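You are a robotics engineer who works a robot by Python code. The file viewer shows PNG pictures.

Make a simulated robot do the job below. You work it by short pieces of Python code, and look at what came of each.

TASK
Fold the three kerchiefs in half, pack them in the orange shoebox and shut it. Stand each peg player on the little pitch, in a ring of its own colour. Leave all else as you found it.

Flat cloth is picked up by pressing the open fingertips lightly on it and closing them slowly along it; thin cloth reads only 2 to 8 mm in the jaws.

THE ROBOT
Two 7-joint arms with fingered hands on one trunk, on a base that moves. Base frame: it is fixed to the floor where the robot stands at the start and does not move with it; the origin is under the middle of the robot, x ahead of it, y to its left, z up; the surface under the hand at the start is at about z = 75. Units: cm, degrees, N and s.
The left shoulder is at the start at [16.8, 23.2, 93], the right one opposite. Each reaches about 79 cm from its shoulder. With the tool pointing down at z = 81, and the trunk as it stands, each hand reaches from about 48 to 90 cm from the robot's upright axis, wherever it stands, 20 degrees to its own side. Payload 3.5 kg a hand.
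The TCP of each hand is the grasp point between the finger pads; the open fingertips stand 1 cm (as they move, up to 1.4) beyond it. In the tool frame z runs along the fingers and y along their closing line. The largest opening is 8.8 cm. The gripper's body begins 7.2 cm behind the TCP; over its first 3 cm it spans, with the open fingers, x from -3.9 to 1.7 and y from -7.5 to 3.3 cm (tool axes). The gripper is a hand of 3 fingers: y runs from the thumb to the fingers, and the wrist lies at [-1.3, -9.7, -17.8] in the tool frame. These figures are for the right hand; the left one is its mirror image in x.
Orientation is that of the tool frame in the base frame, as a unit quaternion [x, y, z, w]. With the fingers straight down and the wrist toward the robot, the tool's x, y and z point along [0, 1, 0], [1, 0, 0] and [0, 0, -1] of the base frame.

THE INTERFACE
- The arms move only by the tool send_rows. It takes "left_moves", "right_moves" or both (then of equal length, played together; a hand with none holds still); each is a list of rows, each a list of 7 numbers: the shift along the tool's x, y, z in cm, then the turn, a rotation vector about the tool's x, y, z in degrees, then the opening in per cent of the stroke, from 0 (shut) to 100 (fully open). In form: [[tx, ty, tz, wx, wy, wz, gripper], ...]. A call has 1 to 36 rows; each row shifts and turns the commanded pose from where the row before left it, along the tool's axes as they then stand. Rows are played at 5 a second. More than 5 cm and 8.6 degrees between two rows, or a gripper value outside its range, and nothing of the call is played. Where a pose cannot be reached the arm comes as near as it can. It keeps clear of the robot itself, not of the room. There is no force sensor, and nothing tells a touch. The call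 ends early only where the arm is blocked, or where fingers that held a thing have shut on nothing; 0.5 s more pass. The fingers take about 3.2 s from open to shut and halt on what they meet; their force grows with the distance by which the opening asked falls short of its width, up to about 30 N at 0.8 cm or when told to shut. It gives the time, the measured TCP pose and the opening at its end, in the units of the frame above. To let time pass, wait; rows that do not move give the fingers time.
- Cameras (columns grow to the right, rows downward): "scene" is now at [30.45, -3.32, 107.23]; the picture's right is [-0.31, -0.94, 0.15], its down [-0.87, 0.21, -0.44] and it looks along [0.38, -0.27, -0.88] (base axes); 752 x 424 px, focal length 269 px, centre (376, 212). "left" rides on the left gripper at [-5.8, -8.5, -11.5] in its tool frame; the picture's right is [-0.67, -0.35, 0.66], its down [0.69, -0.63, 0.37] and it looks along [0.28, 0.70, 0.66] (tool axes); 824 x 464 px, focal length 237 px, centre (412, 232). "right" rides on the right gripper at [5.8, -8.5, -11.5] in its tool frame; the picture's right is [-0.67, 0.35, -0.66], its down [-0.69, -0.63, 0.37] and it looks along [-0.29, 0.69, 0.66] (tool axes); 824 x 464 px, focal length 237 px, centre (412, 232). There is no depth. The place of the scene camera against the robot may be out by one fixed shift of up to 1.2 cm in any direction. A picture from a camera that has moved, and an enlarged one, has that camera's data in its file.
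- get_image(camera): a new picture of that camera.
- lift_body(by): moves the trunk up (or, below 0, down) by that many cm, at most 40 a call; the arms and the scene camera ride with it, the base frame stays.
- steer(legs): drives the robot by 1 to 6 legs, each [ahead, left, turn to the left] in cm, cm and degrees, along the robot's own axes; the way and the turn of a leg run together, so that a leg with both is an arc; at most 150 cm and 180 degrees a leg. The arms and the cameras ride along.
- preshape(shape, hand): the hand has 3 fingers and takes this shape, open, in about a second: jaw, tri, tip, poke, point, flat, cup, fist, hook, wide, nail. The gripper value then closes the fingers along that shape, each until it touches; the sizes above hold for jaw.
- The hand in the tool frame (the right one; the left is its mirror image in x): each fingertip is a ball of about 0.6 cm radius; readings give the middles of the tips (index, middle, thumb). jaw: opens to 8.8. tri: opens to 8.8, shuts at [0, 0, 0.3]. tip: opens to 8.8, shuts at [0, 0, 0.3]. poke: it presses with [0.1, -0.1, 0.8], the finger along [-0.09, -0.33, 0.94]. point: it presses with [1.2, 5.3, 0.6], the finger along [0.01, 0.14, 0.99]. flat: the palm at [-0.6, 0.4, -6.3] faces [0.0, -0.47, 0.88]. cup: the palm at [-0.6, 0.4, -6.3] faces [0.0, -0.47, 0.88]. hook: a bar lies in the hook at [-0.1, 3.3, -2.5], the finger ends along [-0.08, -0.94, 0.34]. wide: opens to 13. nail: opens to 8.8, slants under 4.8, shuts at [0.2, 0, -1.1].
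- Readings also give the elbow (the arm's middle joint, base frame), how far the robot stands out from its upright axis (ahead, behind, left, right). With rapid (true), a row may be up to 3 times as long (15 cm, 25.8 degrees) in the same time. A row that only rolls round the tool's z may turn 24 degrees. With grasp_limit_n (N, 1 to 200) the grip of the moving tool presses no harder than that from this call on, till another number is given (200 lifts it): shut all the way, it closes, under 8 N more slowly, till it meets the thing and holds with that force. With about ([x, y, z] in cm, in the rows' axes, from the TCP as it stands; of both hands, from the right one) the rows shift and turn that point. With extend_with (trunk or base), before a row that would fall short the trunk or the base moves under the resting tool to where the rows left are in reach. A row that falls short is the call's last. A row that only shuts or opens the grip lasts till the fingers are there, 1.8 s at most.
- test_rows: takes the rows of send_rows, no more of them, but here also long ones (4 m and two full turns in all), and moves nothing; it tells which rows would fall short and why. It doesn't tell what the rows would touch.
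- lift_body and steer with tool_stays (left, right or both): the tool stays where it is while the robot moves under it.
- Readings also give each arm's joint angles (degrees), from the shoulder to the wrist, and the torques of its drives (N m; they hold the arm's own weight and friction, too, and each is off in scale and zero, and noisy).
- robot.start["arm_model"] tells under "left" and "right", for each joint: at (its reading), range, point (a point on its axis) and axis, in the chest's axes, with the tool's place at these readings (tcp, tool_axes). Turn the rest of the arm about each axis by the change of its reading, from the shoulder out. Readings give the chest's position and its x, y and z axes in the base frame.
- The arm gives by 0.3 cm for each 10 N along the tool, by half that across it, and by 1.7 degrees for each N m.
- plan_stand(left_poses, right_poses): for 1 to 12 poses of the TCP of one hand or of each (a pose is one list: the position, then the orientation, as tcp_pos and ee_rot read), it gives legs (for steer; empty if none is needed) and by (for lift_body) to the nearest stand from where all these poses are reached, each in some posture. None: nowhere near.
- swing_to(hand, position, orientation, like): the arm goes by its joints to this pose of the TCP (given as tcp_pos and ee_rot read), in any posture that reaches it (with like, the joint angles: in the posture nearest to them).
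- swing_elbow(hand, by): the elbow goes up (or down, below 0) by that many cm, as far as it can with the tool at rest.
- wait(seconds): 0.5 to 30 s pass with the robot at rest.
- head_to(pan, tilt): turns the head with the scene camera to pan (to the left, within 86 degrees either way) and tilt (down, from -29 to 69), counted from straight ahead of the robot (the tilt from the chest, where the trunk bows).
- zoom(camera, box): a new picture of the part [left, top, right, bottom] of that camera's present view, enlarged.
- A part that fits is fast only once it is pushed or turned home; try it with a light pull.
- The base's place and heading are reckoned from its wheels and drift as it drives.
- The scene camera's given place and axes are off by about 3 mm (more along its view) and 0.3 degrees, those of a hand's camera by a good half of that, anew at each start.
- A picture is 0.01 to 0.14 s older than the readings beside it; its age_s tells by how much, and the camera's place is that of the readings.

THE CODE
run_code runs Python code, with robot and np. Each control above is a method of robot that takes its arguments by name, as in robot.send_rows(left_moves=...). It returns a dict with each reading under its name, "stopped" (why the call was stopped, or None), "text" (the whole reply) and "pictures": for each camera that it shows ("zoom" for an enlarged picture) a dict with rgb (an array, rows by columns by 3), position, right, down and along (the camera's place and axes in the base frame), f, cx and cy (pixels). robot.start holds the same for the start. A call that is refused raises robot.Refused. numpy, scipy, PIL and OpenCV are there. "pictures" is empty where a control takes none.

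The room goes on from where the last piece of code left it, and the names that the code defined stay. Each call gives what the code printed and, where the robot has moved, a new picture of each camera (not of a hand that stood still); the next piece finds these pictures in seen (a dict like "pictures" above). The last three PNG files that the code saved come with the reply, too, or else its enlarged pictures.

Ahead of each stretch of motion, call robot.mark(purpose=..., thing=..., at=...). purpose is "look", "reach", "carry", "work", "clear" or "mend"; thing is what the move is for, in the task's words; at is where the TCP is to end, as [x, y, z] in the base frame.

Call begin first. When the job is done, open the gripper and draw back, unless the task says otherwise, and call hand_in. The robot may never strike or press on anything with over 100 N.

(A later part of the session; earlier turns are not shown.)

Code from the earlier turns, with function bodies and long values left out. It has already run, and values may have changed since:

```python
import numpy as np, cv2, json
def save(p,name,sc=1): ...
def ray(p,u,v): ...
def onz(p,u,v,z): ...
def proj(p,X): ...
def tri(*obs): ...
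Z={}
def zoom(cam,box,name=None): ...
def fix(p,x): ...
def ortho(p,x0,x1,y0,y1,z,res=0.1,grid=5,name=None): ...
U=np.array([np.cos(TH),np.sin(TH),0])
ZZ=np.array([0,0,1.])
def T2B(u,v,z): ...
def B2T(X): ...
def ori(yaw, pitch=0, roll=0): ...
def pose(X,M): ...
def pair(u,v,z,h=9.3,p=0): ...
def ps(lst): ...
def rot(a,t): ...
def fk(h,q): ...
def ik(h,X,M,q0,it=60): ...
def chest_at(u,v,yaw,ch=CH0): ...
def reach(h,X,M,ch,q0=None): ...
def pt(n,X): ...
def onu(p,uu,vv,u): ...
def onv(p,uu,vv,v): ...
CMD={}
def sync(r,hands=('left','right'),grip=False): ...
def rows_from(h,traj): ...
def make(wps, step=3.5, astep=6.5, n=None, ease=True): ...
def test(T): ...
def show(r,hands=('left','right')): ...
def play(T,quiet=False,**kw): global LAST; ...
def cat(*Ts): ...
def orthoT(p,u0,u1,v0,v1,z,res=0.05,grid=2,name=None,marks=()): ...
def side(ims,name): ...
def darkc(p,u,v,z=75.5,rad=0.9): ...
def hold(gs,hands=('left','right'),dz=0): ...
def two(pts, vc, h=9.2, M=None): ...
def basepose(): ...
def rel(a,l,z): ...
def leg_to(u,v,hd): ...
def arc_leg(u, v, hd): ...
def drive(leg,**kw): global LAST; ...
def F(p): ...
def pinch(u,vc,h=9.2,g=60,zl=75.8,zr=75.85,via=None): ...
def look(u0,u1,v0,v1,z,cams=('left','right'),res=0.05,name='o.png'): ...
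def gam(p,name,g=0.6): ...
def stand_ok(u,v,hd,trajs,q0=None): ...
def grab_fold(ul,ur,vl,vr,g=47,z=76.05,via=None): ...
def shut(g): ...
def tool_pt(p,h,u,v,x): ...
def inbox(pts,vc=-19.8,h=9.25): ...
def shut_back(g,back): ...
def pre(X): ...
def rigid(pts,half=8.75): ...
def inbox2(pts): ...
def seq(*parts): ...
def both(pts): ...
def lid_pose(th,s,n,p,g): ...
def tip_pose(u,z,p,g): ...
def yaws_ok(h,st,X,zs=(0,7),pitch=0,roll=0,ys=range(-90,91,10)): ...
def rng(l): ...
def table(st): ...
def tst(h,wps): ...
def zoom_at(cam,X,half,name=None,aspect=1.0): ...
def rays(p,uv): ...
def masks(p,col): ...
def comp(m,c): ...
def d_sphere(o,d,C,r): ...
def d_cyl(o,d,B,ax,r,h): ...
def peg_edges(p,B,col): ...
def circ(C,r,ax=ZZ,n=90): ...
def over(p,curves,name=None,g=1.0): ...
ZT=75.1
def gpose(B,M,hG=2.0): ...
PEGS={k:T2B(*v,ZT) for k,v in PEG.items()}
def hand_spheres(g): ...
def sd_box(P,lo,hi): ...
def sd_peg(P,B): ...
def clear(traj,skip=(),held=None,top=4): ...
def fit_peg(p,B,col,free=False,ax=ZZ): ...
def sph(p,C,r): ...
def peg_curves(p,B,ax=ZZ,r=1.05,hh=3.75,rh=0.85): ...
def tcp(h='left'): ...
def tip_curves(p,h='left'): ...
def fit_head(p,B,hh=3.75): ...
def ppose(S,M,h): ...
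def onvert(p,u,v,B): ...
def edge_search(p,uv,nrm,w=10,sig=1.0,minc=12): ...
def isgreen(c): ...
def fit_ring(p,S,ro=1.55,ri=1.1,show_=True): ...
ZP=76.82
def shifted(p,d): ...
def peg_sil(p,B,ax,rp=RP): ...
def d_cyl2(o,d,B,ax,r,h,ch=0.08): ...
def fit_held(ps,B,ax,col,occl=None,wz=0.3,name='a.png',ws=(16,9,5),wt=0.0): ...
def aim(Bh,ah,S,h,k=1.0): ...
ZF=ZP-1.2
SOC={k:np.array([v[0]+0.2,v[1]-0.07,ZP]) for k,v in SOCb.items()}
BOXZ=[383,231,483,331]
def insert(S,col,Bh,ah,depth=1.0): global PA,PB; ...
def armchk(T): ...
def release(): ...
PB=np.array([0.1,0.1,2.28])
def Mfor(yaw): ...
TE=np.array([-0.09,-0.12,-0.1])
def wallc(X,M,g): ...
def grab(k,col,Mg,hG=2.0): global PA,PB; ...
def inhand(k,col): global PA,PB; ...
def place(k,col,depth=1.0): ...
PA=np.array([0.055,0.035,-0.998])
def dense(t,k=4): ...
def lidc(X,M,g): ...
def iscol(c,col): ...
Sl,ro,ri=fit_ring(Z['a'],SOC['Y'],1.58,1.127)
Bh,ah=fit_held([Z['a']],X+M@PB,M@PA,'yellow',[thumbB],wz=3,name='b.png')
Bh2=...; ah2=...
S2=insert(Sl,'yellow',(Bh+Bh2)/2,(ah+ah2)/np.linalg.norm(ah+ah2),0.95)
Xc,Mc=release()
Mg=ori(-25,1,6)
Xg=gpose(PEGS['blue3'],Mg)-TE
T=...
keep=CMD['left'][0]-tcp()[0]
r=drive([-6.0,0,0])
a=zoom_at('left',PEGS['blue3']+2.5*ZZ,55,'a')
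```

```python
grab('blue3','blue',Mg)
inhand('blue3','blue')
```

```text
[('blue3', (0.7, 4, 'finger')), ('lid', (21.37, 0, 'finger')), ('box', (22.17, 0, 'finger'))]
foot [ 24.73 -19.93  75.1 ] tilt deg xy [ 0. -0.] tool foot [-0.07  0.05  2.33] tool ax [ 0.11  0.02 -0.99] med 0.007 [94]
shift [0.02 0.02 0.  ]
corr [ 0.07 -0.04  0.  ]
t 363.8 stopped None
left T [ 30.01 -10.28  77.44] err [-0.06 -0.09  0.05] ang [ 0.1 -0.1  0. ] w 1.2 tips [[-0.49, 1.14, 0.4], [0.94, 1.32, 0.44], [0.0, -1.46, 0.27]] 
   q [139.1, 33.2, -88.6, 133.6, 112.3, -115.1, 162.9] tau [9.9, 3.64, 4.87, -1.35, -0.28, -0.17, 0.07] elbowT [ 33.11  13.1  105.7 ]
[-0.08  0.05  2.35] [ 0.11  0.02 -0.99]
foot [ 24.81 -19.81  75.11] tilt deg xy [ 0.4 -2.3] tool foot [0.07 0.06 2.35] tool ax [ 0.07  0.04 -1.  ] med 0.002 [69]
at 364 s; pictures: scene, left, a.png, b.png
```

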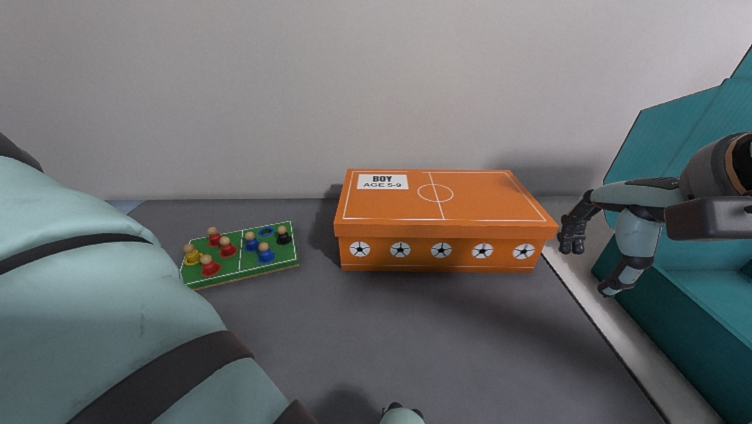

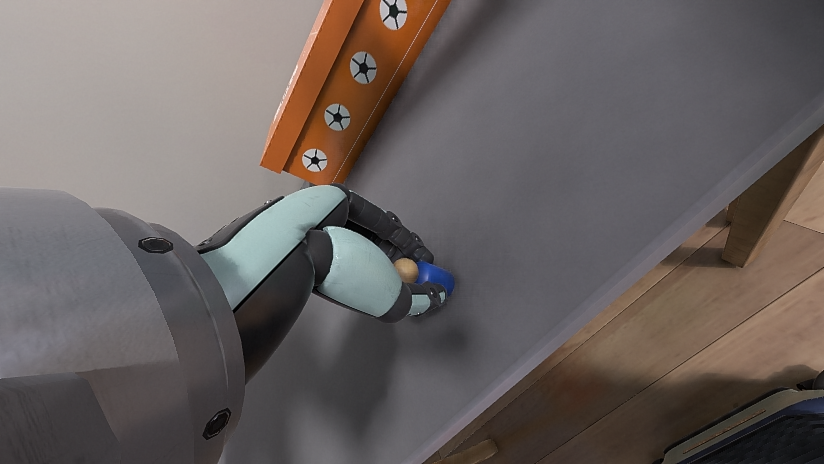

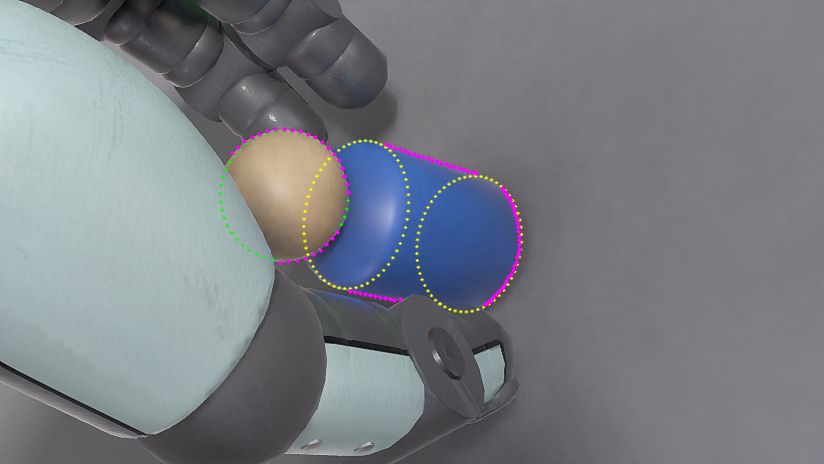

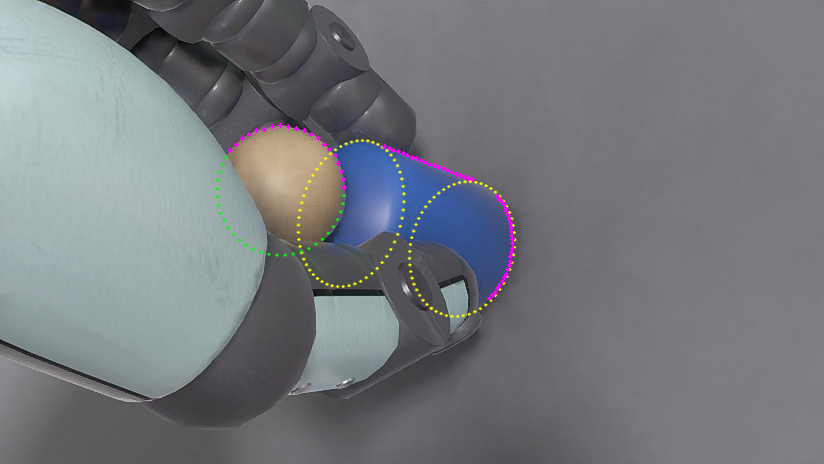

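```python
cs=F(zoom_at('scene',SOC['Bf'],30,'c'))
Ss,ro,ri=fit_ring(cs,SOC['Bf']+np.array([-0.35,-0.1,0]),1.57,1.112);print(Ss-SOC['Bf'])
assert np.linalg.norm(Ss-SOC['Bf']+np.array([0.35,0.1,0]))<0.6
Xc,Mc,_=CMD['left'];Mp=Mfor(0);Xh=ppose(SOC['Bf'],Mp,1.8)-np.array([-0.03,-0.1,0])
T=make({'left':[(Xc+3*ZZ+0.5*U,Mc,0),(T2B(38,-3,83.5),Mfor(-22),0),(T2B(53,9,85),Mfor(-9),0),(T2B(64.5,13.3,84.8),Mp,0),(Xh+1.9*ZZ-0.2*U,Mp,0),(Xh,Mp,0)]},step=3.6)
clear(dense(T['left']),skip=['blue3'],held=PB+PA,top=5);armchk(T);r=test(T);assert r['text'].startswith('every')
robot.mark(purpose='carry',thing='blue peg player',at=list(map(float,ppose(SOC['Bf'],Mp,-1))))
play(T)
a=zoom('left',BOXZ,'a')
```

```text
ring [ 67.53 -10.21  76.82] ro 1.572 ri 1.112 n [119, 119] med 0.003
[-0.44  0.01  0.  ]
[('pitch', (1.7, 67, 'peg')), ('blue1', (2.27, 67, 'thumb')), ('blue2', (2.37, 51, 'peg')), ('black', (2.62, 67, 'thumb')), ('lid', (5.57, 67, 'cam'))]
purple (np.float64(23.5), 9, array([ 29.,  32., 101.])) zmin 92.8 q end [113.  53. -73.  66.  86. -93.  89.] elbow end [34. 26. 96.] max dq [ 4.  7.  2. 10.  3.  4.  7.] e 0.02
every row is in reach
left fingertips at the last pose, as now bent (base frame): [[69.0, -10.8, 80.6], [69.1, -9.4, 80.7], [66.4, -10.4, 80.6]]
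t 367.7 stopped None
left T [67.31 13.79 80.97] err [ 0.04 -0.08  0.07] ang [-0.3  0.1 -0.2] w 1.23 tips [[-0.49, 1.14, 0.4], [0.94, 1.25, 0.28], [0.04, -1.33, 0.38]] 
   q [113.3, 53.7, -71.8, 67.9, 86.1, -94.2, 89.5] tau [14.23, 4.76, 5.32, -0.09, -0.38, 0.16, 0.11] elbowT [33.4  26.43 96.  ]
at 368 s; pictures: scene, left, zc.png, za.png
```

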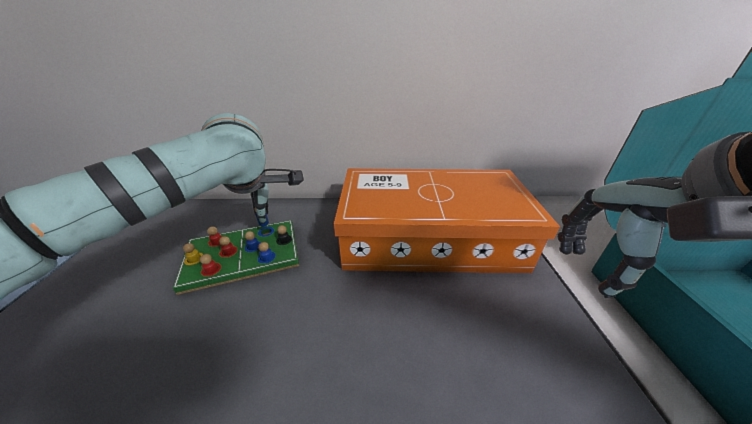

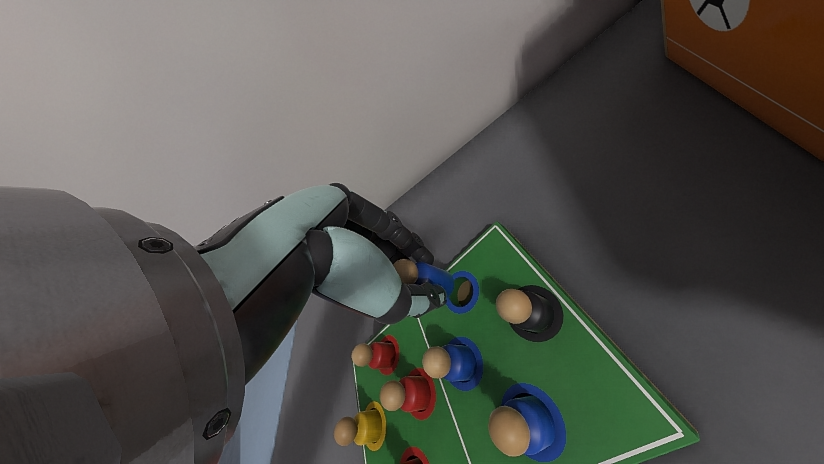

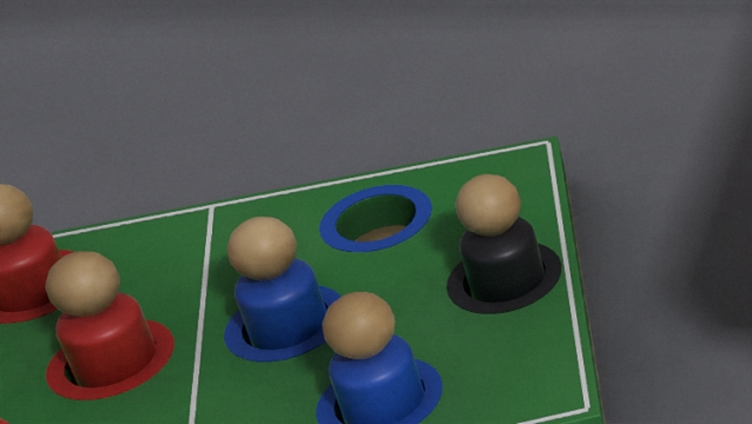

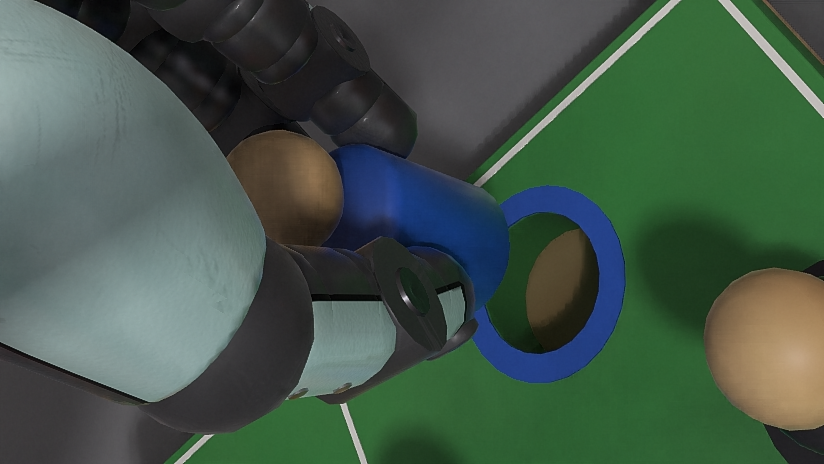

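```python
S2=place('Bf','blue',1.0)
```

```text
ring [ 67.84 -10.22  76.82] ro 1.578 ri 1.129 n [89, 96] med 0.002
foot [ 68.05 -10.14  78.69] tilt deg xy [-0.7 -0.2] tool foot [0.13 0.05 2.29] tool ax [ 0.06  0.03 -1.  ] med 0.003 [66]
[0.2  0.08 1.87]
ring [ 67.85 -10.2   76.82] ro 1.581 ri 1.129 n [75, 69] med 0.005
foot [ 67.76 -10.07  77.14] tilt deg xy [ 0.7 -1. ] tool foot [0.16 0.06 2.3 ] tool ax [ 0.05  0.04 -1.  ] med 0.004 [71]
offset [-0.09  0.13  0.32]
t 370.5 stopped None
left T [67.18 13.61 78.13] err [-0.03 -0.03  0.08] ang [ 0.1 -0.2 -0.2] w 1.32 tips [[-0.49, 1.14, 0.4], [0.91, 1.28, 0.33], [-0.02, -1.41, 0.2]] 
   q [110.7, 53.0, -72.3, 68.6, 83.9, -92.1, 90.5] tau [14.46, 4.41, 5.77, 0.07, -0.08, 0.17, 0.11] elbowT [33.46 26.56 94.7 ]
at 370 s; pictures: scene, left, c.png, b.png, za.png
```

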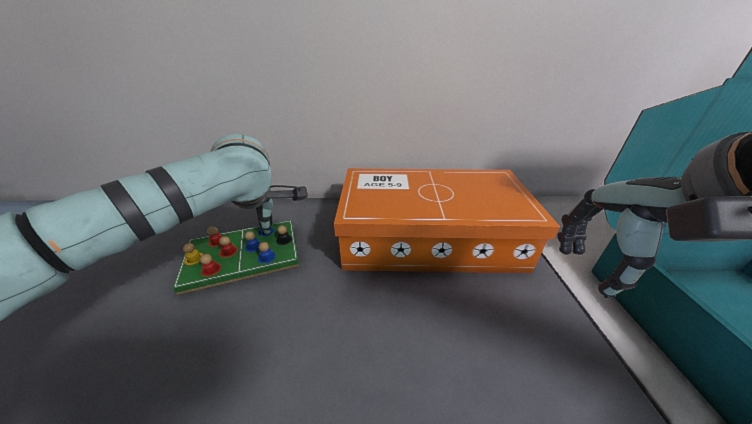

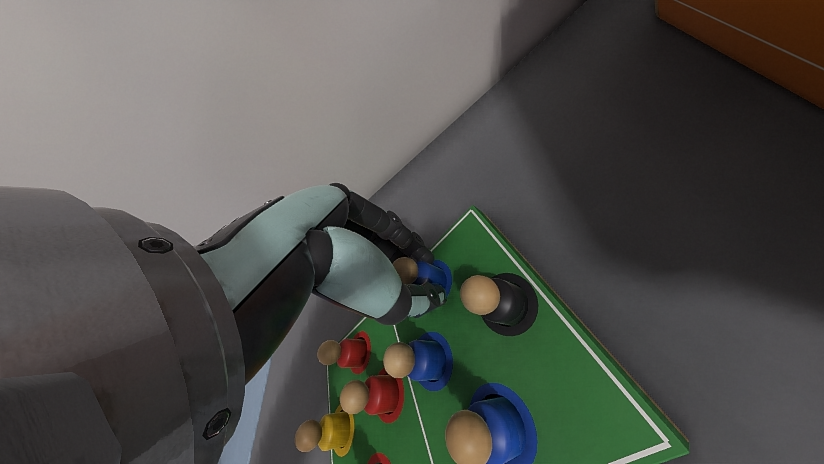

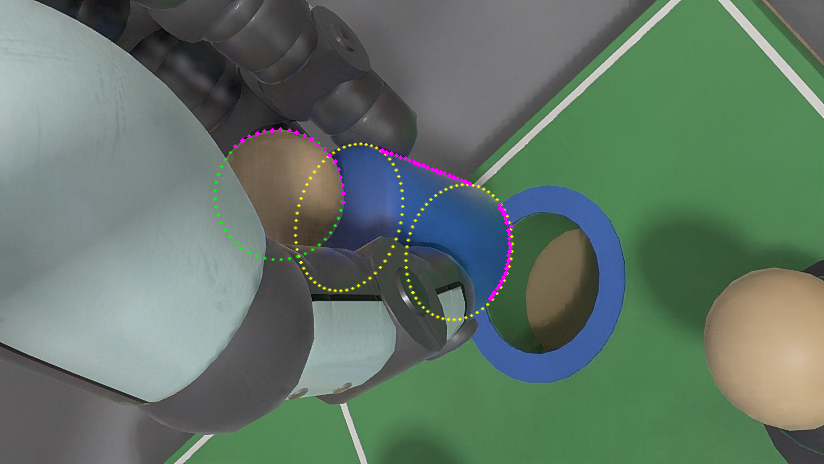

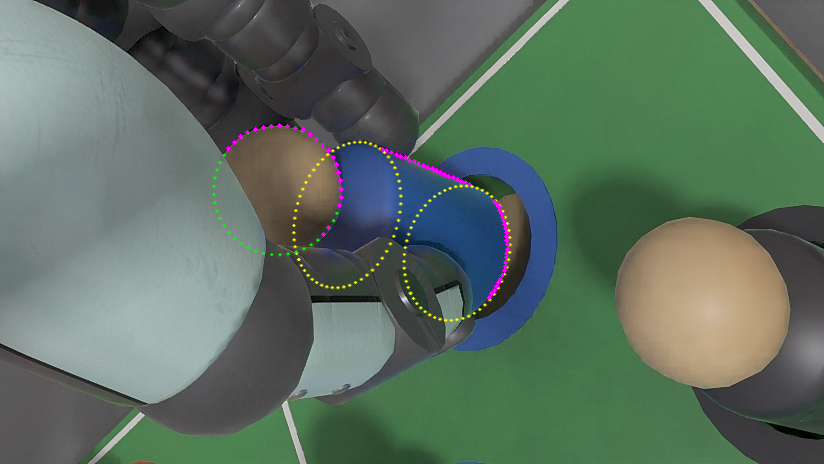

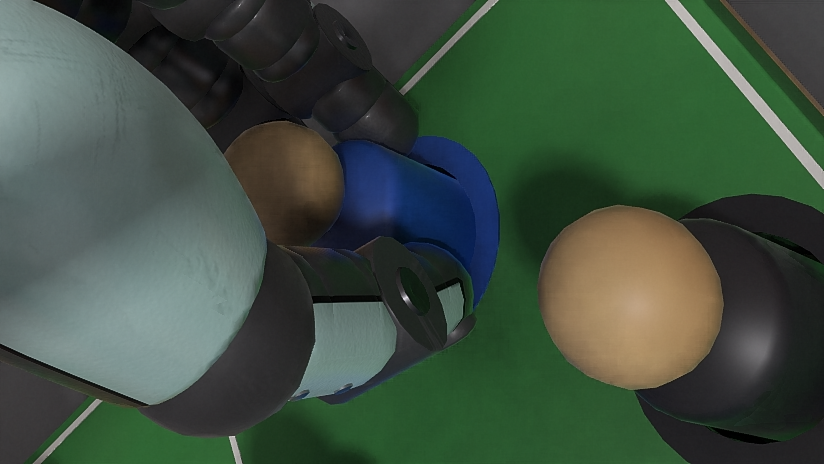

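```python
PEGS['blue3']=np.r_[S2[:2],ZF];SOC['Bf']=S2
Xe=T2B(44,22,91)
robot.mark(purpose='clear',thing='blue peg player',at=list(map(float,Xe)))
Xc,Mc=release()
Xr,Mr,gr=CMD['right']
T=make({'left':[(Xc+2.0*ZZ,Mc,38),(Xc+5.5*ZZ-0.3*U,Mc,40),(T2B(59,16.5,88),ori(-8,1,3),65),(Xe,ori(-20,0,0),100)],
        'right':[(Xr,Mr,gr),(Xr,Mr,gr),(Xr,Mr,70),(Xr,Mr,100)]},step=3.6)
clear(dense(T['left']),top=4);armchk(T);r=test(T)
play(T,grasp_limit_n=200)
c=zoom('scene',[160,205,310,305],'c');b=zoom('scene',[320,150,570,290],'b')
```

```text
[('pitch', (0.55, 0, 'thumb')), ('blue3', (0.61, 0, 'finger')), ('black', (1.32, 0, 'thumb')), ('blue1', (1.45, 0, 'thumb'))]
purple (np.float64(19.9), 9, array([ 21.,  40., 101.])) zmin 92.7 q end [112. 103. -59. 121. 116. -93.  78.] elbow end [ 14.  43. 102.] max dq [2. 6. 2. 8. 3. 3. 3.] e 0.03
every row is in reach
left fingertips at the last pose, as now bent (base frame): [[50.8, 4.1, 90.7], [51.3, 5.4, 90.6], [46.7, 6.1, 90.7]]
right fingertips at the last pose, as now bent (base frame): [[32.0, -43.2, 91.7], [31.5, -44.7, 91.6], [26.6, -41.9, 91.7]]
t 375.8 stopped None
left T [43.85 21.94 91.01] err [-0.16 -0.01  0.01] ang [-0.2 -0.1  0. ] w 8.68 tips [[-0.52, 4.87, 0.17], [1.02, 4.94, 0.26], [0.02, -4.97, 0.05]] 
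   q [112.3, 104.3, -58.6, 122.2, 116.1, -92.7, 77.7] tau [6.38, 2.24, 5.29, -2.21, -0.26, 0.13, 0.09] elbowT [ 13.77  42.62 101.7 ]
right T [ 42.27 -30.08  92.06] err [-0.2   0.01  0.07] ang [-0.2  0.   0. ] w 8.67 tips [[0.53, 4.86, 0.29], [-0.86, 5.02, 0.29], [-0.06, -4.98, 0.16]] 
   q [146.3, 92.0, -89.8, 126.4, -120.3, 95.0, -142.0] tau [7.64, -1.87, 5.41, -2.17, -0.28, -0.17, -0.03] elbowT [ 17.63 -55.74 106.29]
at 376 s; pictures: scene, right, left, zc.png, zb.png
```

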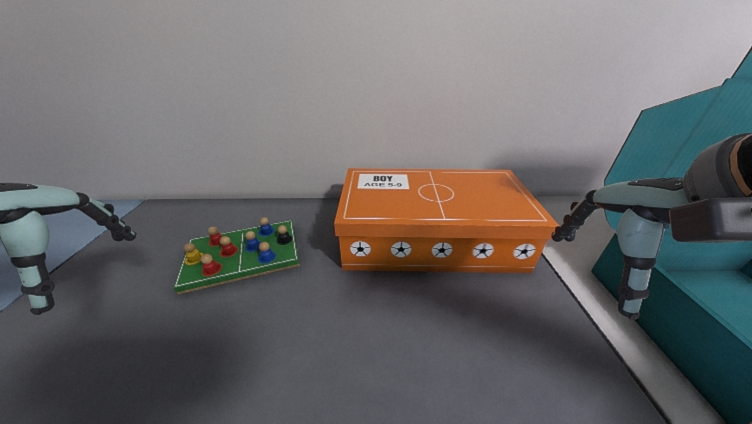

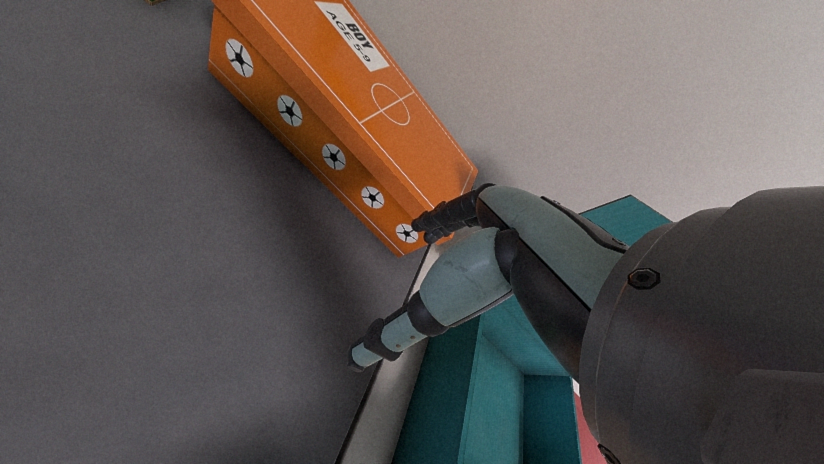

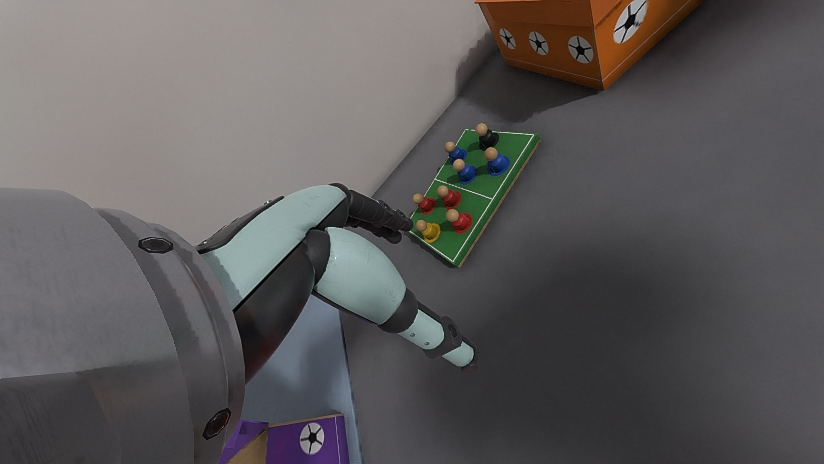

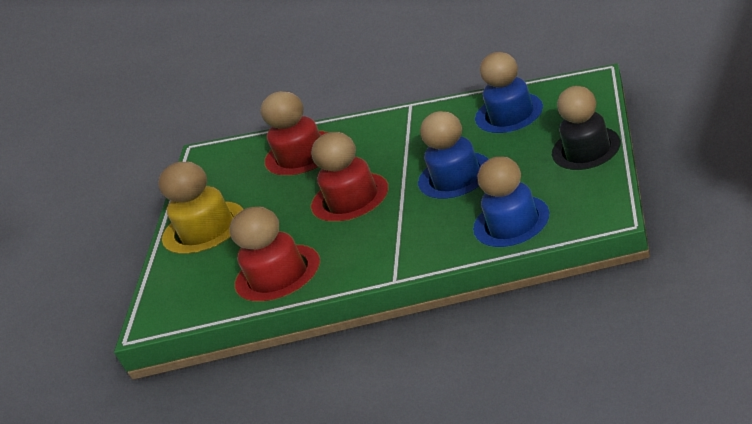

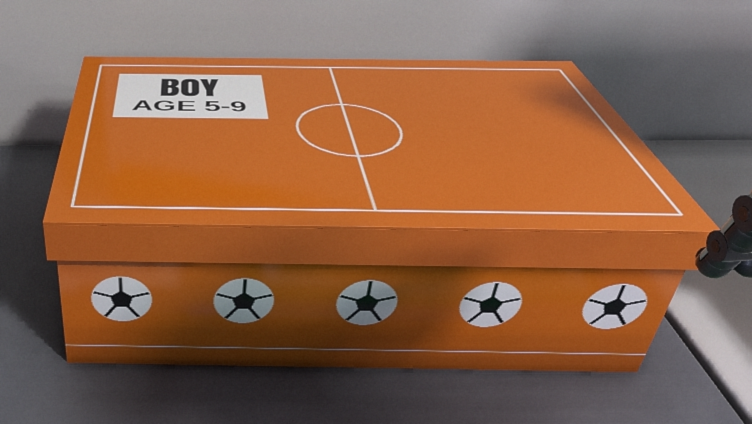

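```python
cs=F(Z['c'])
heads={'Y':(183,181),'Rf':(283,110),'Rm':(333,151),'Rn':(255,228),'Bm':(441,131),'Bf':(499,70),'Bn':(499,177),'K':(576,105)}
SOC['Bn']=np.r_[PEGS['blue2'][:2],ZP]
for k,uv in heads.items():
    S=SOC[k]+np.array([-0.42,-0.05,0]);H=onvert(cs,*uv,S)
    print(k,'head z over hole floor',round(H[2]-ZF,2),'sideways',np.linalg.norm((H-S)[:2]).round(2))
cb=F(Z['b'])
fl=onz(cb,67,361,ZT);fr=onz(cb,639,370,ZT);print('box foot',B2T(fl),B2T(fr))
for nm,uv in {'FL':(44,222),'FR':(718,232),'RL':(83,57),'RR':(571,62)}.items(): print(nm,B2T(onz(cb,*uv,86.4)))
l=zoom('left',[460,0,720,110],'a')
```

```text
Y head z over hole floor 3.73 sideways 0.14
Rf head z over hole floor 3.77 sideways 0.02
Rm head z over hole floor 3.81 sideways 0.05
Rn head z over hole floor 3.75 sideways 0.05
Bm head z over hole floor 3.79 sideways 0.06
Bf head z over hole floor 3.81 sideways 0.05
Bn head z over hole floor 3.82 sideways 0.15
K head z over hole floor 3.8 sideways 0.01
box foot [57.83 -2.67 75.1 ] [ 57.04 -37.34  75.1 ]
FL [56.94 -2.33 86.4 ]
FR [ 56.05 -37.19  86.4 ]
RL [76.82 -2.72 86.4 ]
RR [ 76.01 -37.85  86.4 ]
at 376 s; pictures: za.png
```

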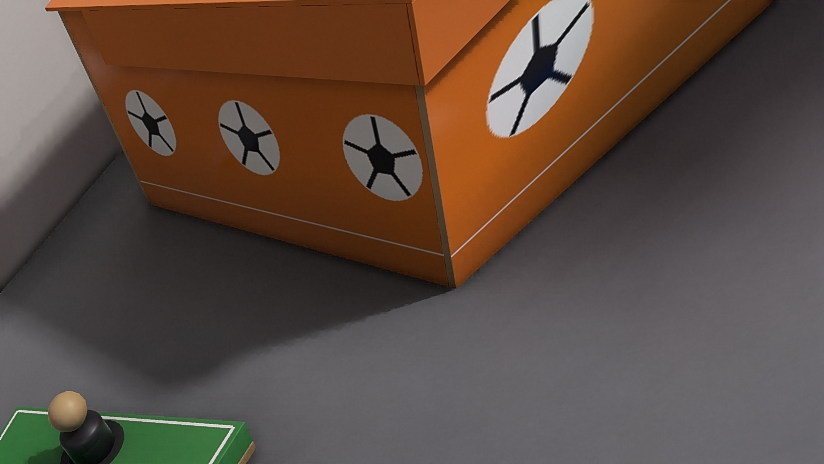

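Request:
hand_in()

```text
Handed in.
```

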